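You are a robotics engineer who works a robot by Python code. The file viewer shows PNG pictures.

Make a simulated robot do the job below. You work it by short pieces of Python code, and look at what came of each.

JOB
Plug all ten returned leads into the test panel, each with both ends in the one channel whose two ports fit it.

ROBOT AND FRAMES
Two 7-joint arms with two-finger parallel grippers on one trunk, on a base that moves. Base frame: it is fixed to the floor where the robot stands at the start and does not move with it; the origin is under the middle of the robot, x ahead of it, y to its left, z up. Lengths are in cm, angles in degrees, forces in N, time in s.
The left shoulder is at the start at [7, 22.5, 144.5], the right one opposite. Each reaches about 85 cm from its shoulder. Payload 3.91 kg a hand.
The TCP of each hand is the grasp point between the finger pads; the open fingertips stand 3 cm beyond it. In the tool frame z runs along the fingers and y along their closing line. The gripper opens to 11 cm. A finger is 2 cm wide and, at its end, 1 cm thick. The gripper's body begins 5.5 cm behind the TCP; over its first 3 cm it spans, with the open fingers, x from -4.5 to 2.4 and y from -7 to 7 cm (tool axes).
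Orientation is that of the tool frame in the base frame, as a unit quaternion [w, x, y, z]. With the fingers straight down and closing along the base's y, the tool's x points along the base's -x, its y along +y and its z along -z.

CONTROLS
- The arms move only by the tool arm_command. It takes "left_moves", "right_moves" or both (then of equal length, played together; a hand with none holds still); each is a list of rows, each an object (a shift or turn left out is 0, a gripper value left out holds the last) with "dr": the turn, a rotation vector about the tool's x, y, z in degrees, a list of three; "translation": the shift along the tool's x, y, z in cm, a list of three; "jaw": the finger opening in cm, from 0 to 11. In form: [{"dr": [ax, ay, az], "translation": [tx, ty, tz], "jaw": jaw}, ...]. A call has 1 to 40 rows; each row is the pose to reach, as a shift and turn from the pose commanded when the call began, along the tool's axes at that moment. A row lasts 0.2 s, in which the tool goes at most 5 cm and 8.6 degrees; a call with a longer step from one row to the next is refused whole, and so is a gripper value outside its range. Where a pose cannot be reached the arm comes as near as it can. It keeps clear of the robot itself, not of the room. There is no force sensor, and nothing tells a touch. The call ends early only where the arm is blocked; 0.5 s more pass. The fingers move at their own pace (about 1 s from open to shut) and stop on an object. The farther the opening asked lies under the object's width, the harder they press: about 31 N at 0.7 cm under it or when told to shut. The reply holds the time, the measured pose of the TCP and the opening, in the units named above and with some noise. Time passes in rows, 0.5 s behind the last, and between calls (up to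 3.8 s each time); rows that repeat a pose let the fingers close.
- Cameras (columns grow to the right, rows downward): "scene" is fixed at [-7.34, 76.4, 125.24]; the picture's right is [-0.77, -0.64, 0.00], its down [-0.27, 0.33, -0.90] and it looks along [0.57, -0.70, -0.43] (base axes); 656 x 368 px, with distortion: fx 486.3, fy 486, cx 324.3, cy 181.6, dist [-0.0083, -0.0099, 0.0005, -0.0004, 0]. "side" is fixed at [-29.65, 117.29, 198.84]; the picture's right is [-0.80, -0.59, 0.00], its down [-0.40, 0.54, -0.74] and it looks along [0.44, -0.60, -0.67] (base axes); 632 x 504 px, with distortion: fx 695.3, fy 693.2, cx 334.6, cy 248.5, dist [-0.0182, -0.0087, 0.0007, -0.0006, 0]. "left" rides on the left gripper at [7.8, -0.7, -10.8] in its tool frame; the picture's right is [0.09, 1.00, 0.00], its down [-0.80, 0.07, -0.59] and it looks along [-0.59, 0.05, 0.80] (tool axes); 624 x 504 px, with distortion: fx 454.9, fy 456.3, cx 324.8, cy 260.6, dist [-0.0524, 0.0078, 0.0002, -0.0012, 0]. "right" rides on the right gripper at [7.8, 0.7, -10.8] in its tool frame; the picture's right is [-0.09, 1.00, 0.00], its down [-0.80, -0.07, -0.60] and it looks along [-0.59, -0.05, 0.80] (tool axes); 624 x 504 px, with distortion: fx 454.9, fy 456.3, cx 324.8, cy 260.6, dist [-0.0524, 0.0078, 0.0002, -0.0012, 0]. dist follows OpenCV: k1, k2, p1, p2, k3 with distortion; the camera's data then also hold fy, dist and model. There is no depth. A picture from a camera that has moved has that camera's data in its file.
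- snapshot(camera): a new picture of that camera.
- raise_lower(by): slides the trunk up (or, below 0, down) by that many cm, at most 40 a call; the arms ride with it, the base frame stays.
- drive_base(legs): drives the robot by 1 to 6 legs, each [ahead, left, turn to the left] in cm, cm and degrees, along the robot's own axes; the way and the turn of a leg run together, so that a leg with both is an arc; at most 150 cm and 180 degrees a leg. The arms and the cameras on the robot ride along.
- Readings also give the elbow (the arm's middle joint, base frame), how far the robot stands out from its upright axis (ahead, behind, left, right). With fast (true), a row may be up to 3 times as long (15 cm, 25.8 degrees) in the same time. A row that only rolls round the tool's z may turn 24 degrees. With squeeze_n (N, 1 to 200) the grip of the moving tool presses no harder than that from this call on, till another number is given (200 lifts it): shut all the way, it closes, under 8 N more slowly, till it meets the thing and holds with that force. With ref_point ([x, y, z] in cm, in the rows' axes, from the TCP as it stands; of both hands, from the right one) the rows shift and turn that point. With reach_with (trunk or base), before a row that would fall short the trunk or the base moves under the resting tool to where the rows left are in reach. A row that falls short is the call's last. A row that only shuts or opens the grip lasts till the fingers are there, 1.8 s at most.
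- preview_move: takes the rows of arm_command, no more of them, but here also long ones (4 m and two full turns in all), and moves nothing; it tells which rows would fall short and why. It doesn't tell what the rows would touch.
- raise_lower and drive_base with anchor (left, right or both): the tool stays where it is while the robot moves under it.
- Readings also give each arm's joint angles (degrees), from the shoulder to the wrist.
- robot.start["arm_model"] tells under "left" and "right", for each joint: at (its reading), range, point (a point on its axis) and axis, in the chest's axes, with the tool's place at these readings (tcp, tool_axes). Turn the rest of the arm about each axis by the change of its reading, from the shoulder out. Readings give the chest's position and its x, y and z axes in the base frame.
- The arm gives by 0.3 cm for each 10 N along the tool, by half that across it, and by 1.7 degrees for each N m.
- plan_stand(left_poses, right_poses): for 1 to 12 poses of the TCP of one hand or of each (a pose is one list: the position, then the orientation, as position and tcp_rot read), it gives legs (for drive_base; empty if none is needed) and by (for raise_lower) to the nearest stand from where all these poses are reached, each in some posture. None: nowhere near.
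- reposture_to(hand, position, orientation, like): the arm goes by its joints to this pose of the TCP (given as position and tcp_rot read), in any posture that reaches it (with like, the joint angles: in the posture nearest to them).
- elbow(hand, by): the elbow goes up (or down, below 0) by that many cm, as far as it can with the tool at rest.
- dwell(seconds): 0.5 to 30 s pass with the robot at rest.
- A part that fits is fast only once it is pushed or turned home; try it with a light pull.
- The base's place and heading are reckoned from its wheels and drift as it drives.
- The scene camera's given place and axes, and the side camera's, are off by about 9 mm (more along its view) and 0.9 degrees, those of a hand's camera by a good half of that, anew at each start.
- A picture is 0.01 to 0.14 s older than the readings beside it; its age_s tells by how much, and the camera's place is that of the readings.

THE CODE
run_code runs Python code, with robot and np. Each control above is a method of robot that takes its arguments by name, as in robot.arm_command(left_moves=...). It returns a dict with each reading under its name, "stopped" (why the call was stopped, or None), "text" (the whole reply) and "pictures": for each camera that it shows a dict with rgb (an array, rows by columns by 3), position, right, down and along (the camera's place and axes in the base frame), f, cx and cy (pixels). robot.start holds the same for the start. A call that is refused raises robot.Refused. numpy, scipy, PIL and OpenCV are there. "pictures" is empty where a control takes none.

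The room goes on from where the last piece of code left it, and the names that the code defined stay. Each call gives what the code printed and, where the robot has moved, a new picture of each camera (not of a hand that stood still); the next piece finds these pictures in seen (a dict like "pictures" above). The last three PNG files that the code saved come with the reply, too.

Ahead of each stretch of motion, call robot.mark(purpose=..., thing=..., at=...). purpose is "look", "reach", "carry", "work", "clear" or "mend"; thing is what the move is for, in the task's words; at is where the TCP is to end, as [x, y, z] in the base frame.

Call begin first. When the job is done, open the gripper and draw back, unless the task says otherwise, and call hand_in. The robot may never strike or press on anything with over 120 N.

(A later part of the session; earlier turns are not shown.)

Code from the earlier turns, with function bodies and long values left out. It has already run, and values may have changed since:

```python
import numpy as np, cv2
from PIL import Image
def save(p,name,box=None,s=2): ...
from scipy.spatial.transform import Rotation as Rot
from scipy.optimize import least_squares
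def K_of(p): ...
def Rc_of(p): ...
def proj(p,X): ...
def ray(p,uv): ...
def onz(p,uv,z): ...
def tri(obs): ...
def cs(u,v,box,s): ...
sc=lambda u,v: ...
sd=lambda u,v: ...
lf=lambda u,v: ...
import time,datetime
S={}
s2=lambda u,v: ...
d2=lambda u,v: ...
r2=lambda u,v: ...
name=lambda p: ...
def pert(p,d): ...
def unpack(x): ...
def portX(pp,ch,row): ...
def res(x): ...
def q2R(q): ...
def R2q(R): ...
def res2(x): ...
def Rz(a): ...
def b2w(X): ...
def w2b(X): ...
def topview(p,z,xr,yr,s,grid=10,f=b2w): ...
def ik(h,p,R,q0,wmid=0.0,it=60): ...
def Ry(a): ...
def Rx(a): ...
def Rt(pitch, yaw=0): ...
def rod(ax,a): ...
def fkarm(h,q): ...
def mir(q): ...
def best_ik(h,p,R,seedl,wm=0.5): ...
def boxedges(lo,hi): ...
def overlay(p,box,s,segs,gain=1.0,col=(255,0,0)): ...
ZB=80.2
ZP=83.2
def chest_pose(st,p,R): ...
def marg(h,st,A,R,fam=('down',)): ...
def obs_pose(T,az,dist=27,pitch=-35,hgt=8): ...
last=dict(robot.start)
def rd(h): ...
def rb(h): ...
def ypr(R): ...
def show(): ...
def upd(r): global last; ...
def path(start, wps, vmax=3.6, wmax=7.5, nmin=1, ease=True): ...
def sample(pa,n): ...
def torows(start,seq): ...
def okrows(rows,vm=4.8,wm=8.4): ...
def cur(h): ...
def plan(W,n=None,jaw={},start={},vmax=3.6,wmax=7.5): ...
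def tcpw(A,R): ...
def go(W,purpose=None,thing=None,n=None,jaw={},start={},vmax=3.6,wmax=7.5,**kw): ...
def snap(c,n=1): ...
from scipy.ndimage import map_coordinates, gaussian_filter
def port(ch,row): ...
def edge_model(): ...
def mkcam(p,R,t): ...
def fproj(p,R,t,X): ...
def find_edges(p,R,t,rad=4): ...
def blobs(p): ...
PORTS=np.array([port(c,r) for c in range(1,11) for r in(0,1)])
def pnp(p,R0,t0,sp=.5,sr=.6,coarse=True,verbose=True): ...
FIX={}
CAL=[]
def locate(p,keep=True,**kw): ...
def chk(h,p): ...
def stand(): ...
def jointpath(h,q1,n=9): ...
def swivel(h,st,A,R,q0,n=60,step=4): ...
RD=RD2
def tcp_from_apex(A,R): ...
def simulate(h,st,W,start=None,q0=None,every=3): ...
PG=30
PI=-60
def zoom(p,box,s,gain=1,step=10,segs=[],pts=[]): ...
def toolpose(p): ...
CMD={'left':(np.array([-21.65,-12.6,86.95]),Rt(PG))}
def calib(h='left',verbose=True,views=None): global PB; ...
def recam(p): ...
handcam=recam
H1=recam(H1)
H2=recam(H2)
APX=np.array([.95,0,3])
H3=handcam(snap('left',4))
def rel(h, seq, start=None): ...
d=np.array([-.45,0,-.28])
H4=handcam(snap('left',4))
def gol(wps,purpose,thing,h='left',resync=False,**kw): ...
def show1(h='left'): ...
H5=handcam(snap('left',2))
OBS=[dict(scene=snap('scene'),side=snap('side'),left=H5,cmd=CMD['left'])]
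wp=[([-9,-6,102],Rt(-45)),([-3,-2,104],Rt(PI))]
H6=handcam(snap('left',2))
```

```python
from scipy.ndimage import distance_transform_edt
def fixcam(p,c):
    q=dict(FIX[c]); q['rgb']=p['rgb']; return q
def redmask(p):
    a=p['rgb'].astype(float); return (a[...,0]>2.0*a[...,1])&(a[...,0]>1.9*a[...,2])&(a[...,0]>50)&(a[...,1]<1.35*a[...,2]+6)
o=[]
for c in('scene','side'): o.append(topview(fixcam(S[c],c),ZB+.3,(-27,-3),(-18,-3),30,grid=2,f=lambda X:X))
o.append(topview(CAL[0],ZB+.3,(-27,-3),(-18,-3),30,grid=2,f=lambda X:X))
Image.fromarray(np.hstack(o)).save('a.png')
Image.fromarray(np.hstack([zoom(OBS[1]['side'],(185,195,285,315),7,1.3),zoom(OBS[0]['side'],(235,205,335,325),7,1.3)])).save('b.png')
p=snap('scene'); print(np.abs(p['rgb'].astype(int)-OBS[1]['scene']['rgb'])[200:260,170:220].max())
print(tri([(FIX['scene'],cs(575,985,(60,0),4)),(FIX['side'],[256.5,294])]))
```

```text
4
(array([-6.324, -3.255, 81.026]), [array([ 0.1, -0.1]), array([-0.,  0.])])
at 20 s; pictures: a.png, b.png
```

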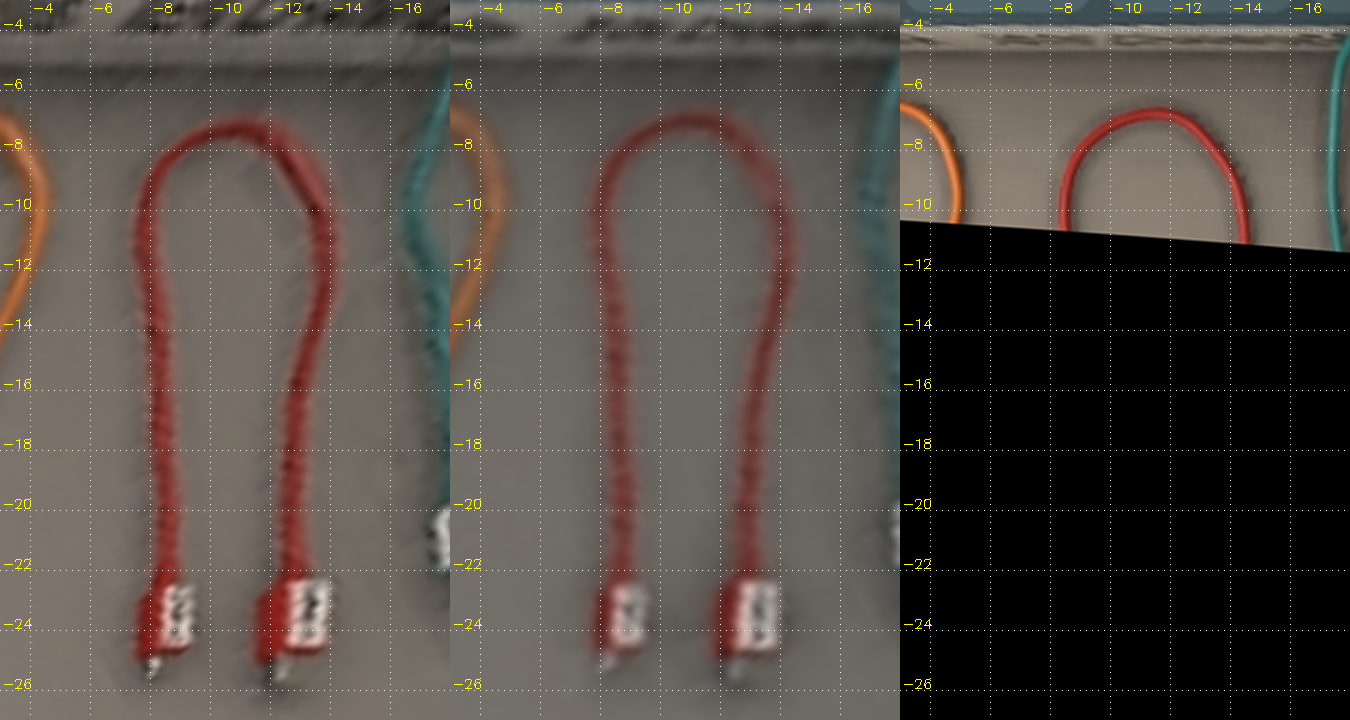

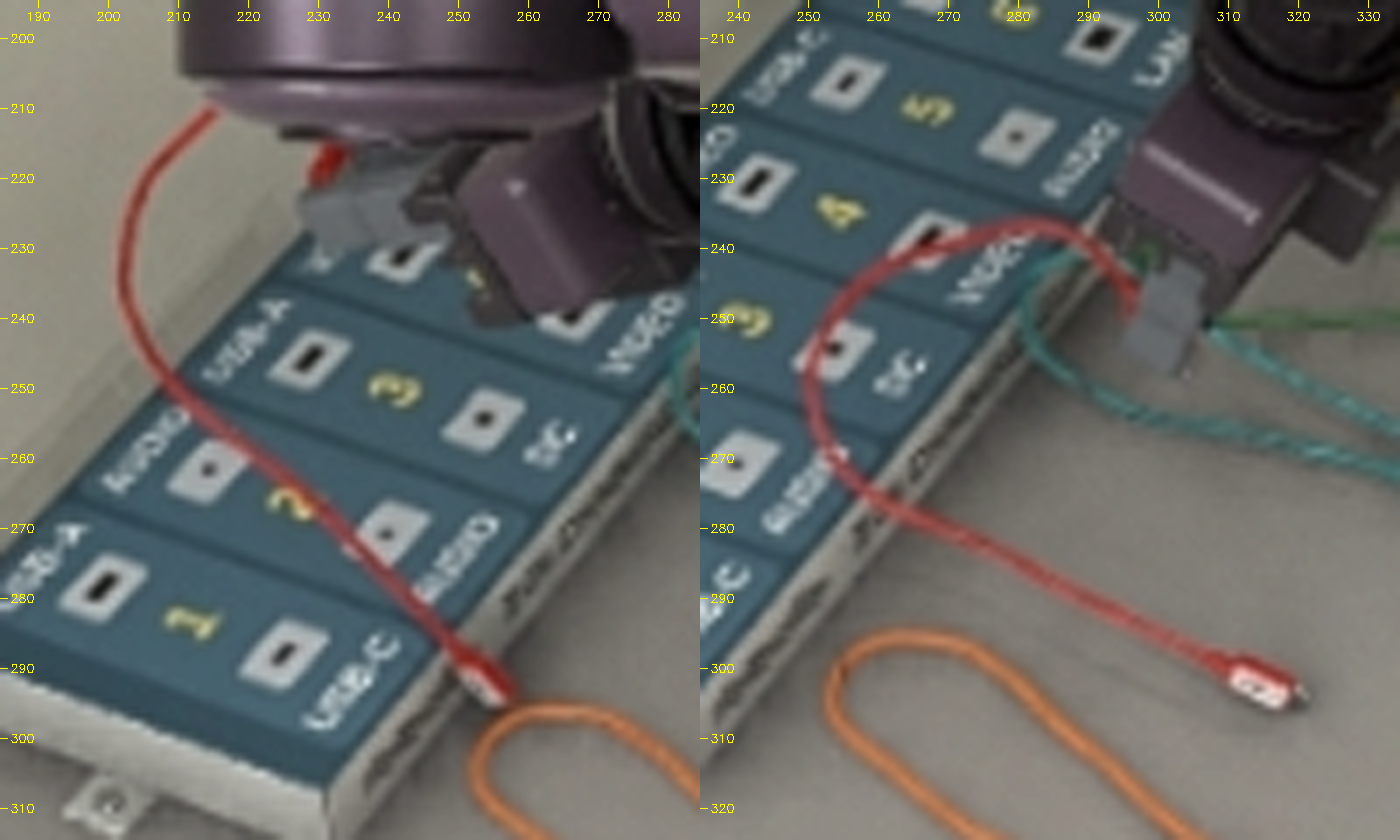

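```python
from scipy.interpolate import CubicSpline
from scipy.linalg import cho_factor,cho_solve
def expm(v):
    th=np.linalg.norm(v,axis=-1)[...,None,None]+1e-12; Kx=skew(v)/th
    return np.eye(3)+np.sin(th)*Kx+(1-np.cos(th))*Kx@Kx
def skew(v):
    K=np.zeros(v.shape[:-1]+(3,3)); K[...,0,1]=-v[...,2];K[...,0,2]=v[...,1];K[...,1,0]=v[...,2];K[...,1,2]=-v[...,0];K[...,2,0]=-v[...,1];K[...,2,1]=v[...,0]; return K
def logm(R):
    w=np.stack([R[...,2,1]-R[...,1,2],R[...,0,2]-R[...,2,0],R[...,1,0]-R[...,0,1]],-1)/2; s=np.linalg.norm(w,axis=-1)+1e-12; c=(np.trace(R,axis1=-2,axis2=-1)-1)/2
    return w*(np.arctan2(s,c)/s)[...,None]
DIM={'C':(2.2,1.2,.7,.75),'A':(2.3,1.55,.8,1.0),'V':(2.3,2.0,1.1,.9),'L':(2.3,1.6,1.4,1.3),'AU':(2.4,.8,.8,1.4),'DC':(2.4,1.,1.,1.)}
def sdbox(X,lo,hi):
    c=(np.array(lo)+hi)/2; h=(np.array(hi)-lo)/2; D=X-c; q=np.abs(D)-h; o=np.maximum(q,0); d=np.linalg.norm(o,axis=1); ins=d<1e-9
    n=o/np.maximum(d,1e-9)[:,None]; k=np.argmax(q,1); n[ins]=np.eye(3)[k[ins]]; d[ins]=q[ins].max(1)
    return d,n*np.sign(D+1e-12)
HANDBOX=[((-.95,-1.8,-5.5),(.95,1.8,3)),((-2.3,-5.6,-10),(2.4,5.6,-5.5)),((-4.5,-2,-10),(0,2,-6)),((6.5,-2.5,-14),(10,1.5,-10.5)),((-3.5,-3.5,-22),(3.5,3.5,-10))]
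class Rod:
    def __init__(s,curve,Lg=9.,tw=.77,mp=10.,mu=.7,N=18,typ='C'):
        c=np.array(curve,float); d=np.r_[0,np.cumsum(np.linalg.norm(np.diff(c,axis=0),axis=1))]; f=CubicSpline(d,c)(np.linspace(0,d[-1],600))
        d=np.r_[0,np.cumsum(np.linalg.norm(np.diff(f,axis=0),axis=1))]; P=np.c_[[np.interp(np.linspace(0,d[-1],N+1),d,f[:,k]) for k in(0,1)]].T
        T=np.diff(P,axis=0); s.l=np.linalg.norm(T,axis=1).mean(); a=np.unwrap(np.arctan2(T[:,1],T[:,0])); a=np.r_[a[0],a,a[-1]]
        s.Q=expm(np.diff(a)[:,None]*np.array([0,0,1.])); s.N=N; s.mu=mu; s.a0=a[0]; s.P0=P
        s.K=np.tile(np.array([tw,1,1])*Lg**3/s.l,(N+1,1)); s.K[[0,-1]]*=2
        L,W,T_,l=DIM[typ]; s.dim=DIM[typ]
        if typ in('AU','DC'): pl=[(.4,0,0),(L-.3,0,0),(L+l-.15,0,0)]; rp=[W/2,W/2,.17]
        else: pl=[(x,y*(W/2-.1),z*(T_/2-.1)) for x in(.1,L-.1) for y in(-1,1) for z in(-1,1)]+[(L+l-.1,y*W*.3,0) for y in(-1,1)]; rp=[.1]*8+[.15]*2
        s.loc=np.array([(s.l*k,0,0) for i in range(N) for k in(.5,1)]+[(L*.55,0,0)]+pl); s.body=np.array([i for i in range(N) for k in(0,1)]+[N]*(len(pl)+1))
        s.rad=np.r_[[.2]*(2*N),0,rp]; s.m=np.r_[[s.l,0]*N,mp,[0]*len(pl)]; s.mask=(np.arange(N+1)[None,:]<=s.body[:,None]).astype(float)
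        s.th=np.zeros((N+1,3)); s.Xp=None; s.fn=np.zeros(len(s.m)); s.nn=np.zeros((len(s.m),3)); s.hand=None; s.end=None; s.extra=[]
    def copy(s):
        import copy; return copy.deepcopy(s)
    def fk(s,th):
        E=s.Q@expm(th); R=np.empty_like(E); r=s.R0
        for i in range(s.N+1): r=r@E[i]; R[i]=r
        p=s.p0+np.r_[np.zeros((1,3)),np.cumsum(R[:-1,:,0]*s.l,0)]
        return R,p,p[s.body]+np.einsum('kij,kj->ki',R[s.body],s.loc)
    def con(s,X):
        D=[X[:,2]-ZB,12.4-X[:,0],X[:,1]+86]; Nn=[np.tile(n,(len(X),1)) for n in([0,0,1.],[-1.,0,0],[0,1.,0])]
        D[0]=np.where(X[:,0]<-29.5,9,D[0])
        for lo,hi in[((-4.7,-62.3,70),(11.9,4.7,ZP))]+s.extra:
            d,n=sdbox(X,lo,hi); D.append(d);Nn.append(n)
        if s.hand is not None:
            t,R,skip=s.hand; Xl=(X-t)@R; B=[sdbox(Xl,*b) for b in HANDBOX]; d=np.array([b[0] for b in B]); k=d.argmin(0); i=np.arange(len(X))
            d=d[k,i]; d[skip]=9; D.append(d); Nn.append(np.array([b[1] for b in B])[k,i]@R.T)
        return np.maximum(s.rad-np.array(D),0),np.array(Nn)
    def en(s,th,full=False):
        R,p,X=s.fk(th); pen,Nn=s.con(X); kc=600.; dth=th-s.th0
        E=.5*(s.K*th*th).sum()+s.m@X[:,2]+.5*kc*(pen**2).sum(); dX=X-s.Xp; cv=.02; E+=.5*cv*(dX**2).sum()
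        tn=dX-(dX*s.nn).sum(1)[:,None]*s.nn; y=np.sqrt((tn**2).sum(1)+.02**2); E+=s.mu*s.fn@y
        if s.end is not None:
            ep=p[-1]-s.end[0]; er=logm(R[-1]@s.end[1].T); E+=.5*500*ep@ep+.5*2e4*er@er
        if not full: return E
        G=cv*dX-kc*(pen[...,None]*Nn).sum(0)+(s.mu*s.fn/y)[:,None]*tn; G[:,2]+=s.m
        Hx=kc*np.einsum('ck,cki,ckj->kij',(pen>0)*1.,Nn,Nn)+cv*np.eye(3)+(s.mu*s.fn/y)[:,None,None]*(np.eye(3)-s.nn[:,:,None]*s.nn[:,None,:])
        if s.end is not None: G[2*s.N-1]+=500*ep; Hx[2*s.N-1]+=500*np.eye(3)
        r=(X[:,None]-p[None])*s.mask[...,None]; J=(-skew(r)@R[None]).transpose(0,2,1,3).reshape(len(X),3,-1)
        g=np.einsum('kia,ki->a',J,G)+(s.K*th).ravel(); H=J.reshape(-1,J.shape[2]).T@(Hx@J).reshape(-1,J.shape[2])+np.diag(s.K.ravel())
        if s.end is not None:
            Jr=R.transpose(1,0,2).reshape(3,-1); g+=2e4*Jr.T@er; H+=2e4*Jr.T@Jr
        return E,g,H
    def step(s,p0,R0,it=12):
        s.p0,s.R0=np.array(p0,float),R0; s.th0=s.th.copy()
        if s.Xp is None: s.Xp=s.fk(s.th)[2]
        else:
            R,p,X=s.fk(s.th); Rp=s.Rw  # keep the far part's world attitude as a first guess
            w=np.clip(np.arange(1,s.N+2)/5,0,1)[:,None]; Rg=expm(w*logm(Rp@R.transpose(0,2,1)))@R
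            s.th=logm(s.Q.transpose(0,2,1)@np.r_[R0[None],Rg[:-1]].transpose(0,2,1)@Rg)
        for k in range(it):
            E,g,H=s.en(s.th,True); d=-np.linalg.solve(H,g).reshape(-1,3); a=min(1,.3/np.abs(d).max())
            for j in range(8):
                t2=logm(expm(s.th)@expm(a*d))
                if s.en(t2)<E: break
                a*=.4
            else: break
            s.th=t2
            if k==it//2: s.lag(False)
            if np.abs(a*d).max()<2e-4: break
        s.lag(True)
    def lag(s,commit):
        R,p,X=s.fk(s.th); pen,Nn=s.con(X); k=pen.argmax(0); i=np.arange(len(X)); s.fn=.5*s.fn+.5*np.minimum(600*pen[k,i],40); s.nn=np.where((pen.max(0)>0)[:,None],Nn[k,i],s.nn)
        if commit: s.Xp=X; s.Rw=R; s.p=p
    def tip(s): return s.p[-1]+s.Rw[-1][:,0]*(s.dim[0]+s.dim[3])
    def line(s): return np.r_[s.p,[s.tip()]]
def rootpose(A,R,hz=.38,back=.45):  # rear of a plug held with the 60 degree grip
    F=R@Rt(PG).T; return A+F@np.array([back,0,hz]),F
def run(rod,start,wps,ds=.8,settle=6,it=12):
    pa=path(start,[(np.array(a,float),R) for a,R in wps],ds,ds*3.5); s,fx,fr,R0=pa
    for x in np.r_[np.linspace(0,s[-1],int(s[-1])+2),[s[-1]]*settle]:
        A=fx(x); R=Rot.from_rotvec(fr(x)).as_matrix()@R0; rod.hand=(A-R@APX,R,slice(0,2)); rod.step(*rootpose(A,R),it)
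    return rod
RED=[(-22.5,-13.2),(-20,-13.15),(-17.5,-13.25),(-15,-13.7),(-12,-14.4),(-9.5,-14.1),(-7.3,-12.7),(-6.8,-11.2),(-7.8,-9.2),(-10,-8.45),(-13,-8.55),(-16,-8.9),(-19.5,-9.2),(-22.4,-9.15)]
G0=(np.array([-22.95,-13.2,80.25]),Rt(PG,-1)); WP1=[([-22.5,-13,83],Rt(26,-2)),([-15,-9,94],Rt(-20))]; WP2=wp
def drawrods(p,box,s,rods,gain=1.2):
    a=overlay(p,box,s,[],gain)
    for r,col in zip(rods,[(0,255,0),(0,128,255),(255,255,0),(255,0,255),(0,255,255),(255,255,255)]):
        uv=((proj(p,r)-box[:2]+.5)*s-.5); cv2.polylines(a,[(uv*16).astype(np.int32)],False,col,1,cv2.LINE_AA,4)
    return a
t0=time.time(); R1=[];R2=[]
for Lg,mp in[(7,8),(9,8),(11,8)]:
    rod=Rod(RED,Lg,mp=mp); run(rod,G0,WP1); R1.append(rod.line()); run(rod,(np.array(WP1[-1][0],float),WP1[-1][1]),WP2); R2.append(rod.line()); print(Lg,rod.l*rod.N,R1[-1][-1],R2[-1][-1],time.time()-t0)
Image.fromarray(np.hstack([drawrods(fixcam(OBS[0]['scene'],'scene'),(170,130,320,290),4,R1),drawrods(fixcam(OBS[1]['scene'],'scene'),(100,60,250,273),3,R2)[:640].repeat(1,0)[np.minimum(np.arange(640),638)]])).save('a.png')
```

```text
7 34.376866777123674 [-25.136  -8.243  80.808] [-9.816 -3.961 80.556] 3.995985746383667
9 34.376866777123674 [-22.959  -8.184  80.681] [-5.07  -1.25  83.192] 7.474940538406372
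11 34.376866777123674 [-16.742  -7.683  80.509] [-2.548  2.098 91.186] 10.276723861694336
at 20 s; pictures: a.png
```

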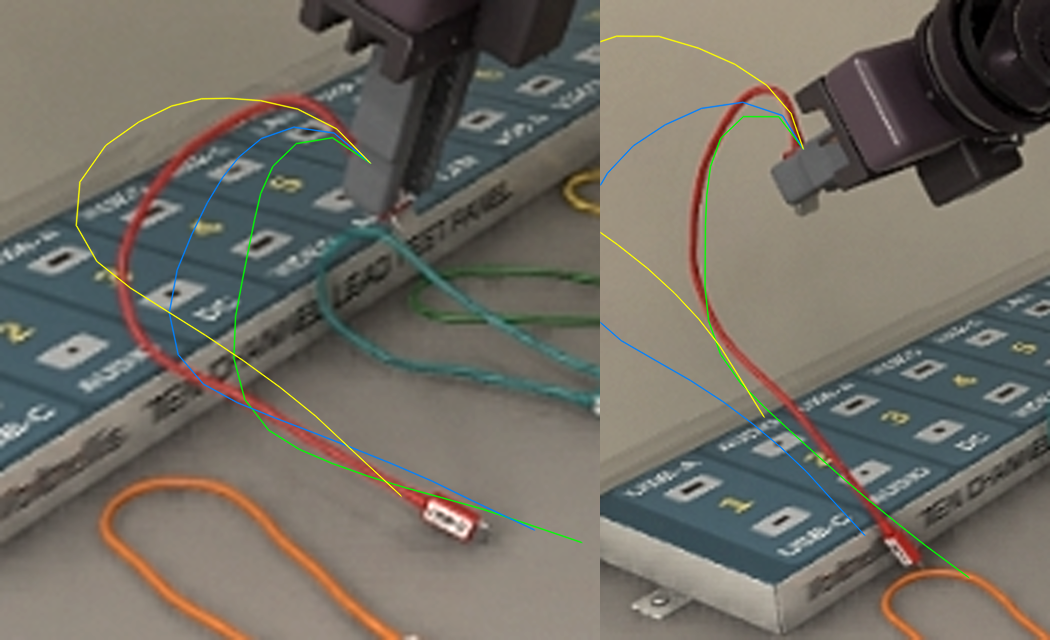

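```python
TR=[{'scene':[cs(u,v,(130,100),4) for u,v in[(512,268),(485,235),(447,218),(390,245),(335,295),(300,355),(293,410),(320,470),(380,505),(450,543),(530,588),(600,627),(655,655)]],
     'side':[cs(u-700,v,(235,205),7) for u,v in[(1130,295),(1085,242),(1030,222),(950,240),(860,285),(815,365),(825,445),(880,500),(1000,555),(1110,610),(1205,660),(1290,692)]]},
    {'scene':[cs(u,v,(60,0),4) for u,v in[(420,420),(408,375),(378,358),(335,395),(295,475),(284,570),(310,660),(370,735),(430,800),(490,885),(545,955),(580,990)]],
     'side':[cs(u,v,(185,195),7) for u,v in[(210,115),(145,190),(124,275),(165,375),(240,450),(320,515),(400,595),(460,660),(505,700)]]}]
def cdist(line,cam,pts):
    uv=proj(cam,line); a,b=uv[:-1],uv[1:]; P=np.array(pts)[:,None]; t=np.clip(((P-a)*(b-a)).sum(2)/((b-a)**2).sum(1),0,1)
    d=np.linalg.norm(P-a-t[...,None]*(b-a),axis=2).min(1); return np.r_[d,np.linalg.norm(proj(cam,[line[-1]*.8+line[-2]*.2])[0]-pts[-1])]
def mk(Lg,mp,tw=.77,mu=.7,curve=RED,typ='C',N=16):
    r=Rod(curve,Lg,tw,mp,mu,N=N,typ=typ); r.K[[0,-1]]*=30; return r
out=[]
for Lg,mp,tw in[(7.5,5,.77),(8.5,5,.77),(8.5,10,.77),(9.5,10,.77),(9.5,18,.77),(10.5,18,.77),(10.5,28,.77),(12,40,.77),(8.5,10,2.),(9.5,18,2.),(8.5,10,.3)]:
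    rod=mk(Lg,mp,tw); run(rod,G0,WP1); l1=rod.line(); run(rod,(np.array(WP1[-1][0],float),WP1[-1][1]),WP2); l2=rod.line()
    e=[np.sqrt((cdist(l,FIX[c],T[c])**2).mean()) for l,T in zip((l1,l2),TR) for c in('scene','side')]
    print(Lg,mp,tw,np.round(e,1),l1[-1].round(1),l2[-1].round(1)); out.append((sum(e),l1,l2))
out.sort(key=lambda x:x[0]); b=out[:3]
Image.fromarray(np.hstack([drawrods(fixcam(OBS[0]['scene'],'scene'),(170,130,320,290),4,[x[1] for x in b]),drawrods(fixcam(OBS[1]['scene'],'scene'),(100,60,250,274),3,[x[2] for x in b])[:640]])).save('a.png')
```

```text
7.5 5 0.77 [11.7  9.3  4.6  3.5] [-25.   -8.3  80.8] [-5.6 -2.8 81.1]
8.5 5 0.77 [ 4.7  4.  26.6 20.6] [-22.   -8.   80.6] [-0.4  0.8 83.5]
8.5 10 0.77 [ 7.1  6.1 16.8 12.7] [-23.5  -8.3  80.6] [-2.5 -1.6 83.4]
9.5 10 0.77 [ 5.7  4.1 32.6 23.2] [-20.1  -8.1  80.6] [-0.5  1.9 85.9]
9.5 18 0.77 [ 4.6  4.  27.3 21.7] [-22.1  -8.2  80.6] [ 0.8 -0.2 83.3]
10.5 18 0.77 [ 9.   5.9 36.  24.5] [-18.7  -8.1  80.5] [-0.9  3.2 87.1]
10.5 28 0.77 [ 5.1  3.7 36.9 27.6] [-20.9  -8.2  80.5] [ 1.2  2.6 83.9]
12 40 0.77 [10.6  6.7 38.9 26.3] [-18.1  -8.1  80.5] [-0.7  4.2 86.7]
8.5 10 2.0 [ 6.3  5.5 18.1 10.9] [-23.5  -7.9  80.7] [-5.1  0.4 82.7]
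9.5 18 2.0 [ 1.5  1.6 29.  19.1] [-21.8  -7.5  80.6] [-2.2  2.6 83.3]
8.5 10 0.3 [11.   8.8 23.9 17.6] [-24.2  -8.8  80.5] [-5.6 -7.3 81.3]
at 20 s; pictures: a.png
```

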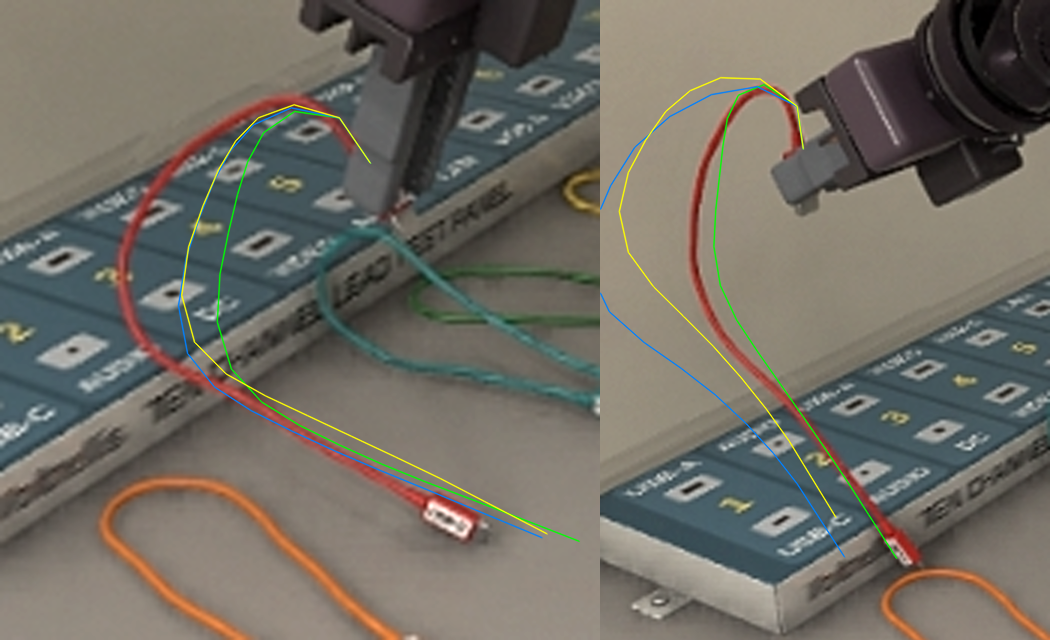

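```python
class Rod2(Rod):
    def __init__(s,curve,Lg,mp,tw,tf,rf,mu=.7,N=16,typ='C'):
        Rod.__init__(s,curve,Lg,tw,mp,mu,N,typ); s.K[[0,-1]]*=30; s.tf=tf
        a=logm(s.Q); s.Q=expm(a*rf); s.th=a*(1-rf)
    def en(s,th,full=False):
        d=th-s.th0; y=np.sqrt(d*d+.002**2); Ef=s.tf*y.sum()
        if not full: return Rod.en(s,th)+Ef
        E,g,H=Rod.en(s,th,True); return E+Ef,g+(s.tf*d/y).ravel(),H+np.diag((s.tf/y).ravel())
    def step(s,p0,R0,it=12): Rod.step(s,p0,R0,it)
def trial(par):
    rod=Rod2(RED,*par); run(rod,G0,WP1,it=16); l1=rod.line(); run(rod,(np.array(WP1[-1][0],float),WP1[-1][1]),WP2,it=16); l2=rod.line()
    e=[np.sqrt((cdist(l,FIX[c],T[c])**2).mean()) for l,T in zip((l1,l2),TR) for c in('scene','side')]
    return sum(e),l1,l2,e,par,rod
import os; print(os.cpu_count())
out=[];t0=time.time()
for par in[(9,15,1,10,1),(9,15,1,25,1),(8,8,1,15,1),(8,8,1,30,1),(8,8,.4,10,1),(8,8,1,30,.6),(7,8,1,50,.3),(6,8,1,60,0),(9.5,18,2,20,1),(9,10,1,5,.7)]:
    o=trial(par); out.append(o); print(par,np.round(o[3],1),o[1][-1].round(1),o[2][-1].round(1),round(time.time()-t0))
out.sort(key=lambda x:x[0]); b=out[:3]
Image.fromarray(np.hstack([drawrods(fixcam(OBS[0]['scene'],'scene'),(170,130,320,290),4,[x[1] for x in b]),drawrods(fixcam(OBS[1]['scene'],'scene'),(100,60,250,274),3,[x[2] for x in b])[:640]])).save('a.png')
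```

```text
2
(9, 15, 1, 10, 1) [5.3 4.3 6.3 5.1] [-22.1  -8.1  80.6] [-5.6 -3.1 81.9] 3
(9, 15, 1, 25, 1) [ 5.7  4.5 12.9 11.1] [-20.5  -8.1  80.6] [-2.6 -2.5 83.4] 7
(8, 8, 1, 15, 1) [8.9 6.6 6.8 4.5] [-22.8  -8.   80.6] [-5.7 -3.  81.4] 10
(8, 8, 1, 30, 1) [5.9 4.1 8.  5.9] [-20.8  -7.8  80.6] [-5.7 -3.1 82.9] 13
(8, 8, 0.4, 10, 1) [10.7  8.3  9.8  7.5] [-23.8  -8.5  80.7] [-5.7 -4.9 81.5] 17
(8, 8, 1, 30, 0.6) [10.3  8.1  6.1  5. ] [-24.1  -7.8  80.7] [-5.7 -3.6 81.3] 20
(7, 8, 1, 50, 0.3) [14.4 10.8  7.9  5.1] [-25.   -7.9  80.7] [-7.1 -3.8 80.5] 23
(6, 8, 1, 60, 0) [15.3 11.3 12.8  9.3] [-25.1  -8.1  80.8] [-9.9 -4.3 80.5] 26
(9.5, 18, 2, 20, 1) [6.8 4.  5.9 4.4] [-19.1  -7.3  80.5] [-5.7 -2.2 82.3] 29
(9, 10, 1, 5, 0.7) [ 6.1  5.7 11.4  7.3] [-24.   -8.1  80.7] [-5.7 -1.1 81.8] 33
at 20 s; pictures: a.png
```

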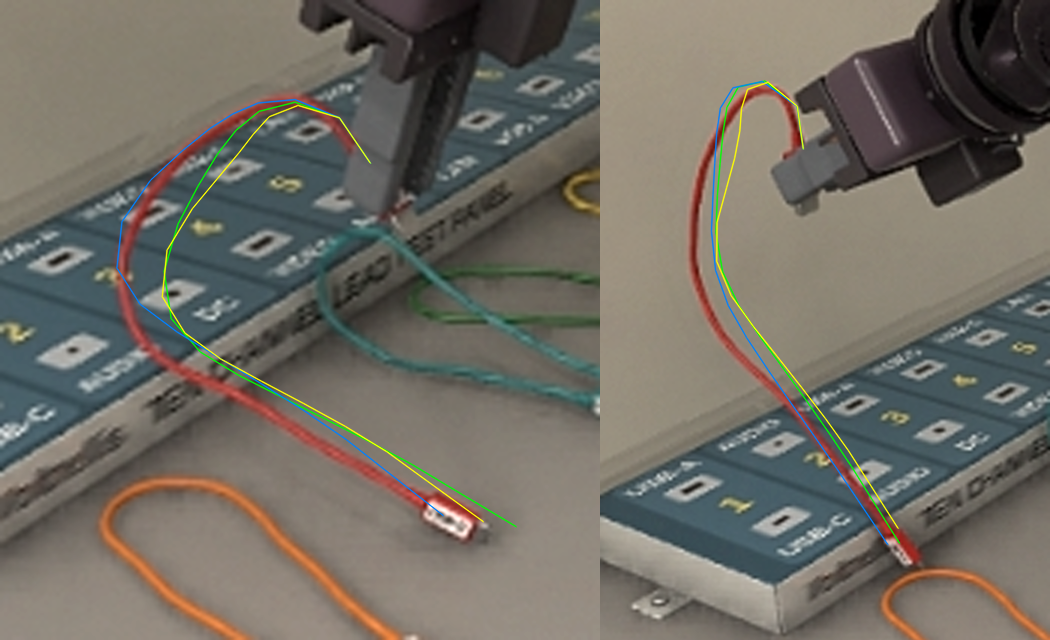

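```python
RED=[(-22.5,-13.2),(-20,-13.15),(-17.5,-13.25),(-14.6,-13.7),(-11.4,-14.4),(-8.9,-14.1),(-6.7,-12.7),(-6.2,-11.2),(-7.2,-9.2),(-9.4,-8.45),(-12.6,-8.55),(-16,-8.9),(-19.5,-9.2),(-22.4,-9.15)]
out=[]
for par in[(9.5,15,1.5,12,1),(9.5,18,2,12,1),(10,18,1.5,15,1),(10,18,1,15,1),(9.5,12,1,12,1),(10.5,22,1.5,18,.9),(10,15,1.5,15,.8),(9,10,2,12,1),(11,25,1,18,.8)]:
    o=trial(par); out.append(o); print(par,np.round(o[3],1),o[1][-1].round(1),o[2][-1].round(1))
out.sort(key=lambda x:x[0]); MODELS=out[:3]
def sketch(items,vr=(-25,25),ur=(-27,14),s=9,title=''):
    Wd=int((vr[1]-vr[0])*s); Ht=int((ur[1]-ur[0])*s); H2_=int(22*s); a=np.full((Ht+H2_,Wd,3),235,np.uint8)
    T=lambda X:np.c_[(vr[1]-X[:,1])*s,(ur[1]-X[:,0])*s]; F=lambda X:np.c_[(vr[1]-X[:,1])*s,Ht+H2_-(X[:,2]-79)*s]
    pl=lambda P,c,w=1,cl=False:cv2.polylines(a,[(P*16).astype(np.int32)],cl,c,w,cv2.LINE_AA,4)
    B=np.array([[-4.7,4.7,ZP],[11.9,4.7,ZP],[11.9,-62.3,ZP],[-4.7,-62.3,ZP]]); pl(T(B),(0,90,120),1,True); pl(F(B),(0,90,120)); pl(F(B-[0,0,3]+[0,0,0]),(90,90,90))
    for P in PORTS: cv2.circle(a,tuple(T(P[None])[0].astype(int).tolist()),3,(0,0,0),-1)
    for l,c in items:
        for f in(T,F): pl(f(l),c,1); pl(f(l[-2:]),c,3)
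    cv2.putText(a,title,(3,Ht-5),0,.45,(0,0,0),1); a[:,-1]=0; return a
COL=[(200,0,0),(0,140,0),(0,0,220),(180,0,180)]
def desc(r):
    R=r.Rw[-1]; a=R[:,0]; return 'plug %s dir az %4.0f dip %3.0f  normal z %.2f'%((r.p[-1]+a*1.1).round(1),np.degrees(np.arctan2(a[1],a[0])),np.degrees(np.arcsin(-a[2])),R[2,2])
S2=(np.array(WP2[-1][0],float),WP2[-1][1]); ims=[]; RES={}
for nm,wps in {'direct':[([5,0,92],Rt(PI)),([7.0,0,87],Rt(PI)),([7.2,0,85],Rt(PI))],
 'via left':[([0,10,103],Rt(PI)),([3,9,92],Rt(PI)),([7,1,87],Rt(PI)),([7.2,0,85],Rt(PI))],
 'via right':[([-2,-12,101],Rt(PI)),([2,-10,92],Rt(PI)),([7,-1,87],Rt(PI)),([7.2,0,85],Rt(PI))]}.items():
    it=[]
    for m,c in zip(MODELS,COL):
        r=run(m[5].copy(),S2,wps,it=16); it.append((r.line(),c)); print(nm,desc(r)); RES[nm,c]=r
    ims.append(sketch(it,title=nm))
Image.fromarray(np.hstack(ims)).save('a.png')
```

```text
(9.5, 15, 1.5, 12, 1) [2.8 2.1 5.3 4.6] [-21.1  -7.7  80.6] [-5.6 -2.2 81.9]
(9.5, 18, 2, 12, 1) [2.1 1.6 5.7 4.6] [-21.6  -7.6  80.6] [-5.6 -2.  81.2]
(10, 18, 1.5, 15, 1) [ 5.8  3.5 28.4 22.8] [-19.8  -7.6  80.5] [ 0.8  0.4 83.3]
(10, 18, 1, 15, 1) [ 5.3  3.8 26.8 22. ] [-20.3  -8.   80.6] [ 1.1 -0.3 83.3]
(9.5, 12, 1, 12, 1) [ 4.2  3.3 26.8 21.8] [-20.7  -7.9  80.6] [ 0.9 -0.  83.3]
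(10.5, 22, 1.5, 18, 0.9) [ 5.5  2.7 32.9 24.9] [-20.2  -7.4  80.6] [ 0.4  1.8 83.3]
(10, 15, 1.5, 15, 0.8) [ 2.1  1.1 12.8  8.6] [-21.6  -7.4  80.6] [-5.7 -0.8 82.3]
(9, 10, 2, 12, 1) [3.  1.6 7.4 5.8] [-21.   -7.2  80.6] [-5.7 -1.2 81.8]
(11, 25, 1, 18, 0.8) [ 4.7  2.4 34.5 26.8] [-21.   -7.6  80.6] [ 1.6  1.5 83.3]
direct plug [-4.3 -1.5 83.6] dir az -138 dip  11  normal z 0.28
direct plug [-4.2 -1.2 83.6] dir az -139 dip  10  normal z 0.29
direct plug [-4.  -0.1 83.8] dir az -147 dip   0  normal z 0.27
via left plug [ 4.6 11.7 81.7] dir az  145 dip  50  normal z 0.64
via left plug [ 5.8 13.1 81.7] dir az  128 dip  50  normal z 0.59
via left plug [ 4.7 13.8 81.6] dir az  131 dip  44  normal z 0.69
via right plug [-4.3 -3.2 83.6] dir az -133 dip  10  normal z 0.22
via right plug [-4.3 -3.9 83.6] dir az -131 dip  10  normal z 0.19
via right plug [-4.2 -3.4 83.7] dir az -139 dip   4  normal z 0.13
at 20 s; pictures: a.png
```

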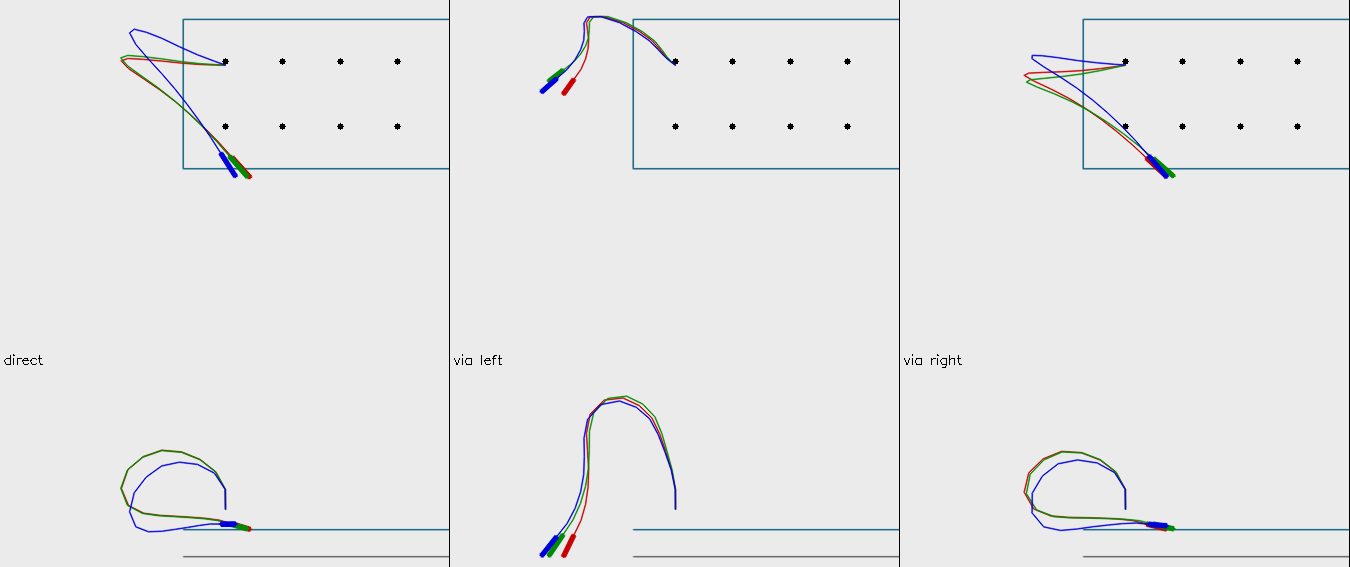

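```python
def mirror(curve): return [(u,-26.4-v) for u,v in curve]
def endpose(A,R,rod,flip=False):
    p,F=rootpose(A,R); return p,F@np.diag([-1.,1,-1] if flip else [-1.,-1,1])
def run2(rod,stA,wA,stB,wB,flip=False,settle=6,hand='A',it=16):
    pa=path(stA,[(np.array(a,float),R) for a,R in wA],.8,3); pb=path(stB,[(np.array(a,float),R) for a,R in wB],.8,3); n=int(max(pa[0][-1],pb[0][-1]))+2
    for x in np.r_[np.linspace(0,1,n),[1]*settle]:
        (A,R),(B,RB)=[(p[1](x*p[0][-1]),Rot.from_rotvec(p[2](x*p[0][-1])).as_matrix()@p[3]) for p in(pa,pb)]
        rod.hand={'A':(A-R@APX,R,slice(0,2)),'B':(B-RB@APX,RB,slice(2*rod.N-2,None)),None:None}[hand]; rod.end=endpose(B,RB,rod,flip); rod.step(*rootpose(A,R),it)
    return rod
def grip_of(rod,flip=False):
    F=rod.Rw[-1]@np.diag([-1.,1,-1] if flip else [-1.,-1,1]); R=F@Rt(PG); return rod.p[-1]-F@np.array([.45,0,.38]),R
ims=[]; HANG={}
for nm,curve in(('held right',RED),('held left',mirror(RED))):
    it=[]
    for m,c in zip(MODELS,COL):
        r=Rod2(curve,*m[4]); run(r,G0,[([-22.5,-13,84],Rt(26)),([-20,-11,100],Rt(-20)),([-20,-10,112],Rt(PI))],it=16); HANG[nm,c]=r; it.append((r.line()+[0,0,-10],c))
        print(nm,desc(r),'grip ypr',ypr(grip_of(r)[1]).round(0),ypr(grip_of(r,True)[1]).round(0))
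    ims.append(sketch(it,title=nm))
SH=(np.array([-20,-10,112.]),Rt(PI)); FAR=(np.array([7.2-.38,0,85.]),Rt(PI)); NEAR=(np.array([-.38,0,85.]),Rt(PI))
for first in('A','B'):
    it=[];it2=[]
    for c in COL[:3]:
        r=HANG['held left',c].copy(); g=grip_of(r); w=np.array([-5,-15 if first=='A' else 15,92.])
        if first=='A':
            run2(r,SH,[([-10,0,100],Rt(PI)),(FAR[0]+[0,0,4],FAR[1]),FAR],g,[(w,Rt(PI))]); it.append((r.line(),c))
            run2(r,FAR,[FAR],(w,Rt(PI)),[(NEAR[0]+[0,0,4],NEAR[1]),NEAR],hand='B'); run2(r,FAR,[FAR],NEAR,[NEAR],hand=None,settle=15)
        else:
            run2(r,SH,[(w,Rt(PI))],g,[([-10,-4,92],Rt(PI)),(FAR[0]+[0,0,4],FAR[1]),FAR],hand='B'); it.append((r.line(),c))
            run2(r,(w,Rt(PI)),[(NEAR[0]+[0,0,4],NEAR[1]),NEAR],FAR,[FAR],hand='A'); run2(r,NEAR,[NEAR],FAR,[FAR],hand=None,settle=15)
        it2.append((r.line(),c))
    ims+=[sketch(it,title=first+' far'),sketch(it2,title=first+' done')]
Image.fromarray(np.vstack([np.hstack(ims[:3]),np.hstack(ims[3:])])).save('a.png')
```

```text
held right plug [-13.   -6.5  89.6] dir az  123 dip  83  normal z 0.03 grip ypr [-121.  -58.  -12.] [ 37. -61.  14.]
held right plug [-13.7  -6.6  90.9] dir az  139 dip  81  normal z 0.06 grip ypr [-97. -56. -14.] [ 56. -62.  17.]
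held right plug [-13.4  -5.8  90.4] dir az  125 dip  79  normal z 0.06 grip ypr [-111.  -55.  -19.] [ 33. -62.  23.]
held left plug [-13.2 -13.7  89.7] dir az -125 dip  83  normal z 0.04 grip ypr [117. -57.  12.] [-40. -61. -14.]
held left plug [-13.7 -13.6  90.9] dir az -137 dip  81  normal z 0.06 grip ypr [ 97. -56.  14.] [-55. -62. -17.]
held left plug [-13.5 -14.3  90.4] dir az -125 dip  79  normal z 0.06 grip ypr [110. -55.  19.] [-34. -62. -23.]
at 20 s; pictures: a.png
```

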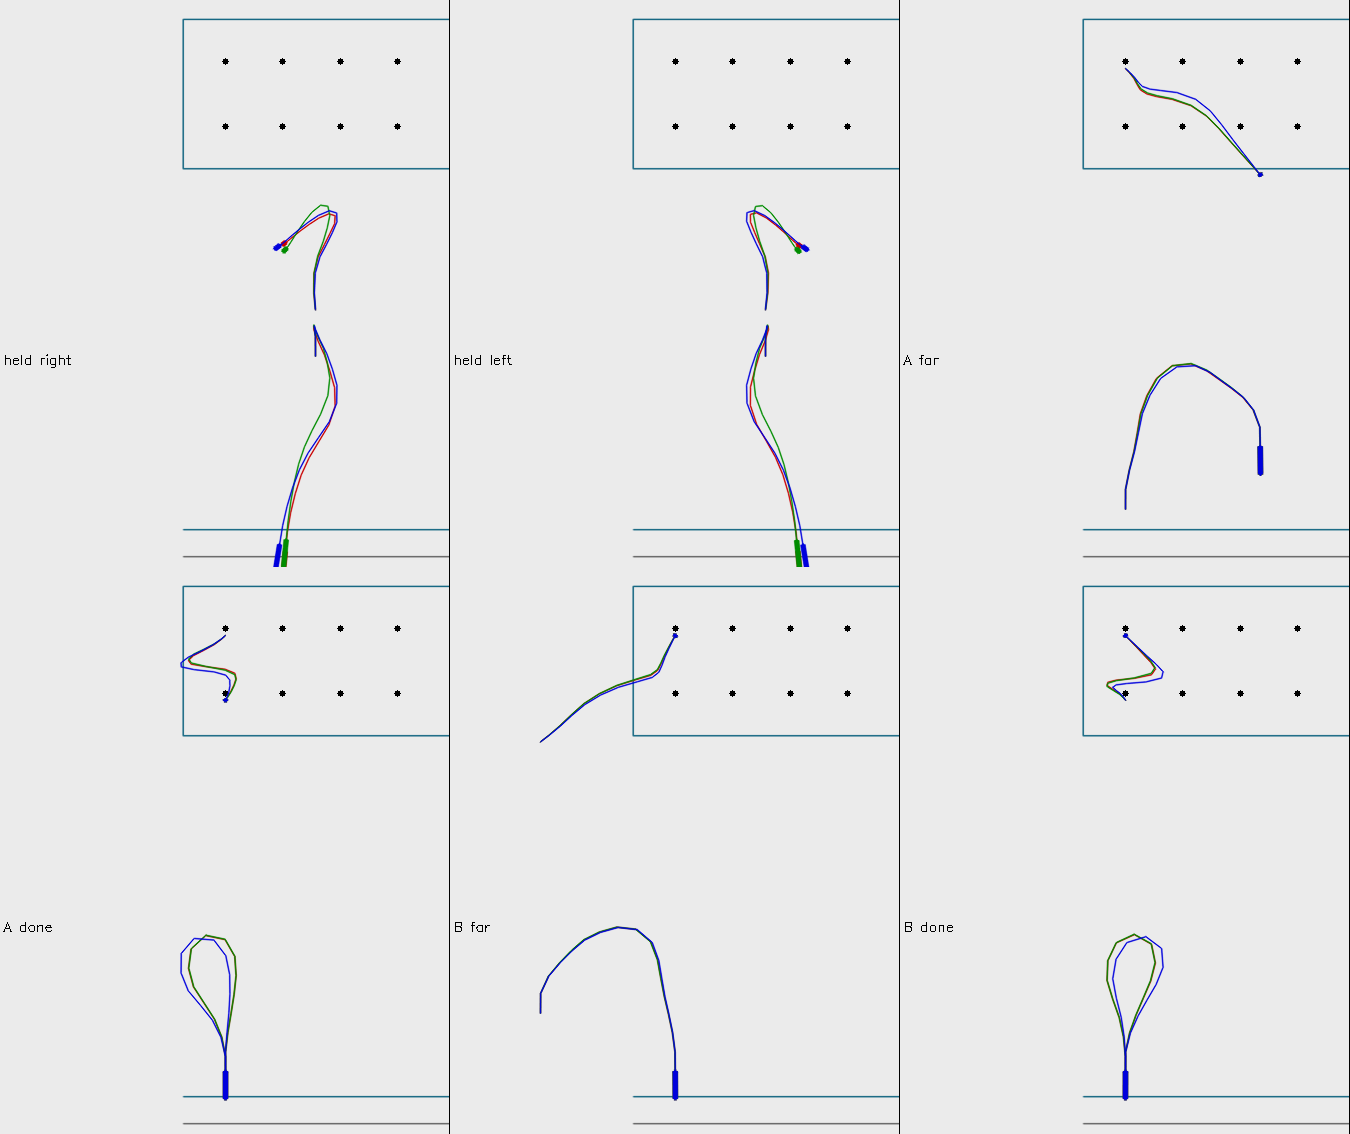

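```python
from scipy.spatial import ConvexHull
_d=np.array([[np.cos(e)*np.cos(a),np.cos(e)*np.sin(a),np.sin(e)] for e in np.radians([0,22.5,45,67.5]) for a in np.radians([0,22.5,45,67.5,90])]+[[0,0,1]])
_sg=np.array([[x,y,z] for x in(-1,1) for y in(-1,1) for z in(-1,1)],float); _c=np.c_[np.zeros(24),np.cos(np.arange(24)*np.pi/12),np.sin(np.arange(24)*np.pi/12)]
def rbox(c,h,r): return (np.array(c)+_sg[:,None]*((np.array(h)-r)+r*_d[None])).reshape(-1,3)
def ring(x,r): return _c*r+[x,0,0]
PD={'A':dict(L=2.3,W=1.55,T=.8,r=.13,wl=1.15,e=.09,ll=2.11,w=1.2,t=.45,l=.85,rs=.01,r0=.3,r1=.24,lr=.9),
    'C':dict(L=2.1,W=1.2,T=.66,r=.15,wl=.8,e=.09,ll=1.93,w=.83,t=.25,l=.65,rs=.03,r0=.3,r1=.24,lr=.9)}
def parts(d):
    P={}
    if d.get('round'):
        P['shell']=np.r_[ring(0,d['w']/2),ring(d['l'],d['w']/2*d.get('tf',1))]
        P['body']=np.r_[ring(0,d['W']/2-d['r']),ring(-d['r'],d['W']/2),ring(-d['L']+d['r'],d['W']/2),ring(-d['L'],d['W']/2-d['r'])]
    else:
        P['shell']=rbox([d['l']/2,0,0],[d['l']/2,d['w']/2,d['t']/2],d['rs'])
        P['body']=rbox([-d['L']/2,0,0],[d['L']/2,d['W']/2,d['T']/2],d['r'])
        if d.get('wl'): P['label']=np.array([[-d['e']-k*d['ll'],s*d['wl']/2,d['T']/2+.01] for k,s in((0,-1),(0,1),(1,1),(1,-1))])
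    P['relief']=np.r_[ring(-d['L'],d['r0']),ring(-d['L']-d['lr'],d['r1'])]
    return P
def hull2(uv): return cv2.convexHull(uv.astype(np.float32),returnPoints=False).ravel()
def inpoly(poly,pts,m=0): return np.array([cv2.pointPolygonTest(poly.astype(np.float32),(float(a),float(b)),True)>-m for a,b in pts],bool)
def samples(cam,Rp,tp,d,occ=[],use=('shell','body','label','relief'),sp=1.5):
    P=parts(d); vc=Rp.T@(cam['position']-tp)
    if 'label' in P and vc[2]<d['T']/2+1.5: del P['label']
    U={k:fproj(cam,cam['R'],cam['position'],V@Rp.T+tp) for k,V in P.items()}; Hh={k:hull2(u) for k,u in U.items()}
    cab=fproj(cam,cam['R'],cam['position'],np.r_[ring(-d['L']-d['lr'],.24),ring(-d['L']-d['lr']-1.5,.4)]@Rp.T+tp); cab=cab[hull2(cab)]
    order=['shell','body','label','relief'] if vc[0]<0 else ['relief','body','label','shell']; order=[k for k in order if k in P]; out=[]
    for a,k in enumerate(order):
        if k not in use: continue
        h=Hh[k]; u=U[k][h]; u2=np.roll(u,-1,0); ln=np.linalg.norm(u2-u,axis=1); cum=np.r_[0,np.cumsum(ln)]; s=np.arange(.3,cum[-1],sp); i=np.searchsorted(cum,s)-1; lam=(s-cum[i])/ln[i]
        pt=u[i]+(u2[i]-u[i])*lam[:,None]; tg=(u2[i]-u[i])/ln[i][:,None]; n=np.c_[tg[:,1],-tg[:,0]]; n*=np.sign(((pt-u.mean(0))*n).sum(1))[:,None]
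        ok=np.ones(len(s),bool)
        if k in('label','shell'): ok&=(ln[i]<3)|(np.minimum(lam,1-lam)*ln[i]>1.3)
        if k=='relief': ok&=ln[i]>4
        for k2 in order[a+1:]: ok&=~inpoly(U[k2][Hh[k2]],pt,1.5)
        for o in list(occ)+[cab]: ok&=~inpoly(o,pt,1.)
        for j in np.nonzero(ok)[0]: out.append((k,h[i[j]],np.roll(h,-1)[i[j]],lam[j],pt[j],n[j]))
    return out
def detect(cam,Sm,rad):
    im=cam.setdefault('_f',cam['rgb'].astype(float)); pt=np.array([s[4] for s in Sm]); n=np.array([s[5] for s in Sm]); tg=np.c_[-n[:,1],n[:,0]]
    ss=np.arange(-rad-2,rad+2.01,.25); pr=np.zeros((len(pt),len(ss),3))
    for d in(-.7,0,.7):
        Q=pt[:,None]+ss[None,:,None]*n[:,None]+d*tg[:,None]
        for c in range(3): pr[...,c]+=map_coordinates(im[...,c],[Q[...,1],Q[...,0]],order=1,mode='nearest')/3
    dp=gaussian_filter(np.gradient(pr,axis=1)*4,(0,1.5,0)); g=np.linalg.norm(dp,axis=2); E=[];Wt=[]
    for i,s in enumerate(Sm):
        gi=g[i]*(dp[i].sum(1)<0) if (s[0]=='label' and not cam.get('whiteplug')) else g[i]
        k=np.argmax((gi*np.exp(-.5*(ss/(rad*1.0))**2))[8:-8])+8; dirn=dp[i,k]/max(g[i,k],1e-6); w=np.clip(dp[i,k-5:k+6]@dirn-.4*g[i,k],0,None)
        E.append(pt[i]+n[i]*(w@ss[k-5:k+6])/max(w.sum(),1e-9)); Wt.append(min(1,g[i,k]/25)*(g[i,k]>5)*(8<k<len(ss)-9))
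    return np.array(E),n,np.array(Wt)
SIG={'label':.25,'body':.5,'shell':.4,'relief':.5}
def fitplug(views,R0,t0,d0,free=(),sp=(.5,.5,.5),sr=(10,10,10),rads=(5,3,2,1.5),occ=None,use=('shell','body','label','relief'),extra=None,vs=None,verbose=True):
    # pose steps in the plug's own axes; vs=(cm,deg) lets each further view shift a little
    nf=len(free); nv=len(views) if vs else 0; x=np.zeros(6+nf+3*nv); occ=occ or [[]]*len(views)
    def un(x):
        d=dict(d0); d.update({k:d0[k]+v for k,v in zip(free,x[6:])}); R=R0@Rot.from_rotvec(np.radians(x[3:6])).as_matrix(); t=t0+R0@x[:3]
        return R,[t+(x[6+nf+3*i:9+nf+3*i] if vs else 0) for i in range(len(views))],d,t
    for rad in rads:
        R,ts,d,_=un(x); D=[]
        for cam,o,t in zip(views,occ,ts):
            Sm=samples(cam,R,t,d,o,use); E,n,w=detect(cam,Sm,rad); ks=np.array([s[0] for s in Sm]); G=[]
            for k in set(ks):
                m=(ks==k)&(w>0); I=np.array([s[1:4] for s in Sm])[m]; G.append((k,I[:,0].astype(int),I[:,1].astype(int),I[:,2:3],E[m],n[m],w[m]/SIG[k]))
            D.append(G)
        def f(x):
            R,ts,d,t0_=un(x); P=parts(d); r=[]
            for cam,G,t in zip(views,D,ts):
                for k,i,j,lam,E,n,w in G:
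                    if len(i): r.append(((fproj(cam,cam['R'],cam['position'],(P[k][i]*(1-lam)+P[k][j]*lam)@R.T+t)-E)*n).sum(1)*w)
            r=np.concatenate(r); r=np.sign(r)*np.sqrt(2*np.log1p(r*r/2))*.6
            return np.r_[r,x[:3]/sp,x[3:6]/sr,x[6:6+nf]/.15,x[6+nf:]/(vs or 1),extra(R,t0_,d) if extra else []]
        s=least_squares(f,x,max_nfev=25); x=s.x
    R,ts,d,t=un(x); sd=np.sqrt(np.diag(np.linalg.inv(s.jac.T@s.jac))); n_=sum(len(g[1]) for G in D for g in G)
    if verbose: print('fit n',n_,'chi %.2f'%np.sqrt((s.fun[:n_]**2).mean()/.36),'dx',x[:6].round(2),'sd',sd[:6].round(2),{k:round(d[k],3) for k in free})
    return dict(R=R,t=t,ts=ts,d=d,D=D,views=views,sd=sd,cost=s.cost)
def drawfit(F,i=0,s=7,half=45,gain=1.3):
    cam=F['views'][i]; P=parts(F['d']); t=F['ts'][i]; c=proj(cam,[t-F['R'][:,0]*1.0])[0].astype(int); c=np.clip(c,half,[cam['rgb'].shape[1]-half,cam['rgb'].shape[0]-half])
    box=(c[0]-half,c[1]-half,c[0]+half,c[1]+half); a=zoom(cam,box,s,gain,20)
    for k,V in P.items():
        u=proj(cam,V@F['R'].T+t); u=(u[hull2(u)]-box[:2]+.5)*s-.5; cv2.polylines(a,[(u*16).astype(np.int32)],True,(0,255,0),1,cv2.LINE_AA,4)
    for g in F.get('D',[[]]*9)[i]:
        for e in g[4]: cv2.circle(a,tuple((((e-box[:2]+.5)*s-.5)*16).astype(int).tolist()),20,(0,80,255),-1,cv2.LINE_AA,4)
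    return a
def flat(yaw): return Rz(yaw+180)
ZBL=79.95
FA=fitplug([H1,H2,H3],flat(-2),np.array([-24.83,-13.15,80.35]),PD['A'],free=('L','W','T','r','wl','ll','l','r0','r1'),vs=.08,sr=(1,1,5))
print(FA['t'],ypr(FA['R']@Rz(180)@RD))
zb=FA['t'][2]-FA['d']['T']/2; print('bench',zb)
FC=fitplug([H1,H2,H3],flat(-2),np.array([-24.5,-9.05,zb+.33]),PD['C'],free=('L','W','T','r','wl','ll','l','w','r0','r1'),vs=.08,sr=(1,1,5),extra=lambda R,t,d:[(t[2]-d['T']/2-zb)/.01])
Image.fromarray(np.vstack([np.hstack([drawfit(F,i,5) for i in range(3)]) for F in(FA,FC)])).save('a.png')
```

```text
fit n 611 chi 0.46 dx [ 0.15  0.01 -0.14 -0.2   0.07 -0.07] sd [0.16 0.05 0.13 0.27 0.47 0.12] {'L': np.float64(2.303), 'W': np.float64(1.533), 'T': np.float64(0.833), 'r': np.float64(0.159), 'wl': np.float64(1.17), 'll': np.float64(2.145), 'l': np.float64(0.788), 'r0': np.float64(0.325), 'r1': np.float64(0.248)}
[-24.982 -13.158  80.206] [-2.074 -0.074  0.198]
bench 79.78898466970905
fit n 393 chi 0.87 dx [-0.3  -0.06  0.08  0.79  0.06  0.36] sd [0.08 0.05 0.02 0.53 0.71 0.25] {'L': np.float64(1.82), 'W': np.float64(1.076), 'T': np.float64(0.818), 'r': np.float64(0.172), 'wl': np.float64(0.815), 'll': np.float64(1.451), 'l': np.float64(0.769), 'w': np.float64(0.616), 'r0': np.float64(0.312), 'r1': np.float64(0.21)}
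at 20 s; pictures: a.png
```

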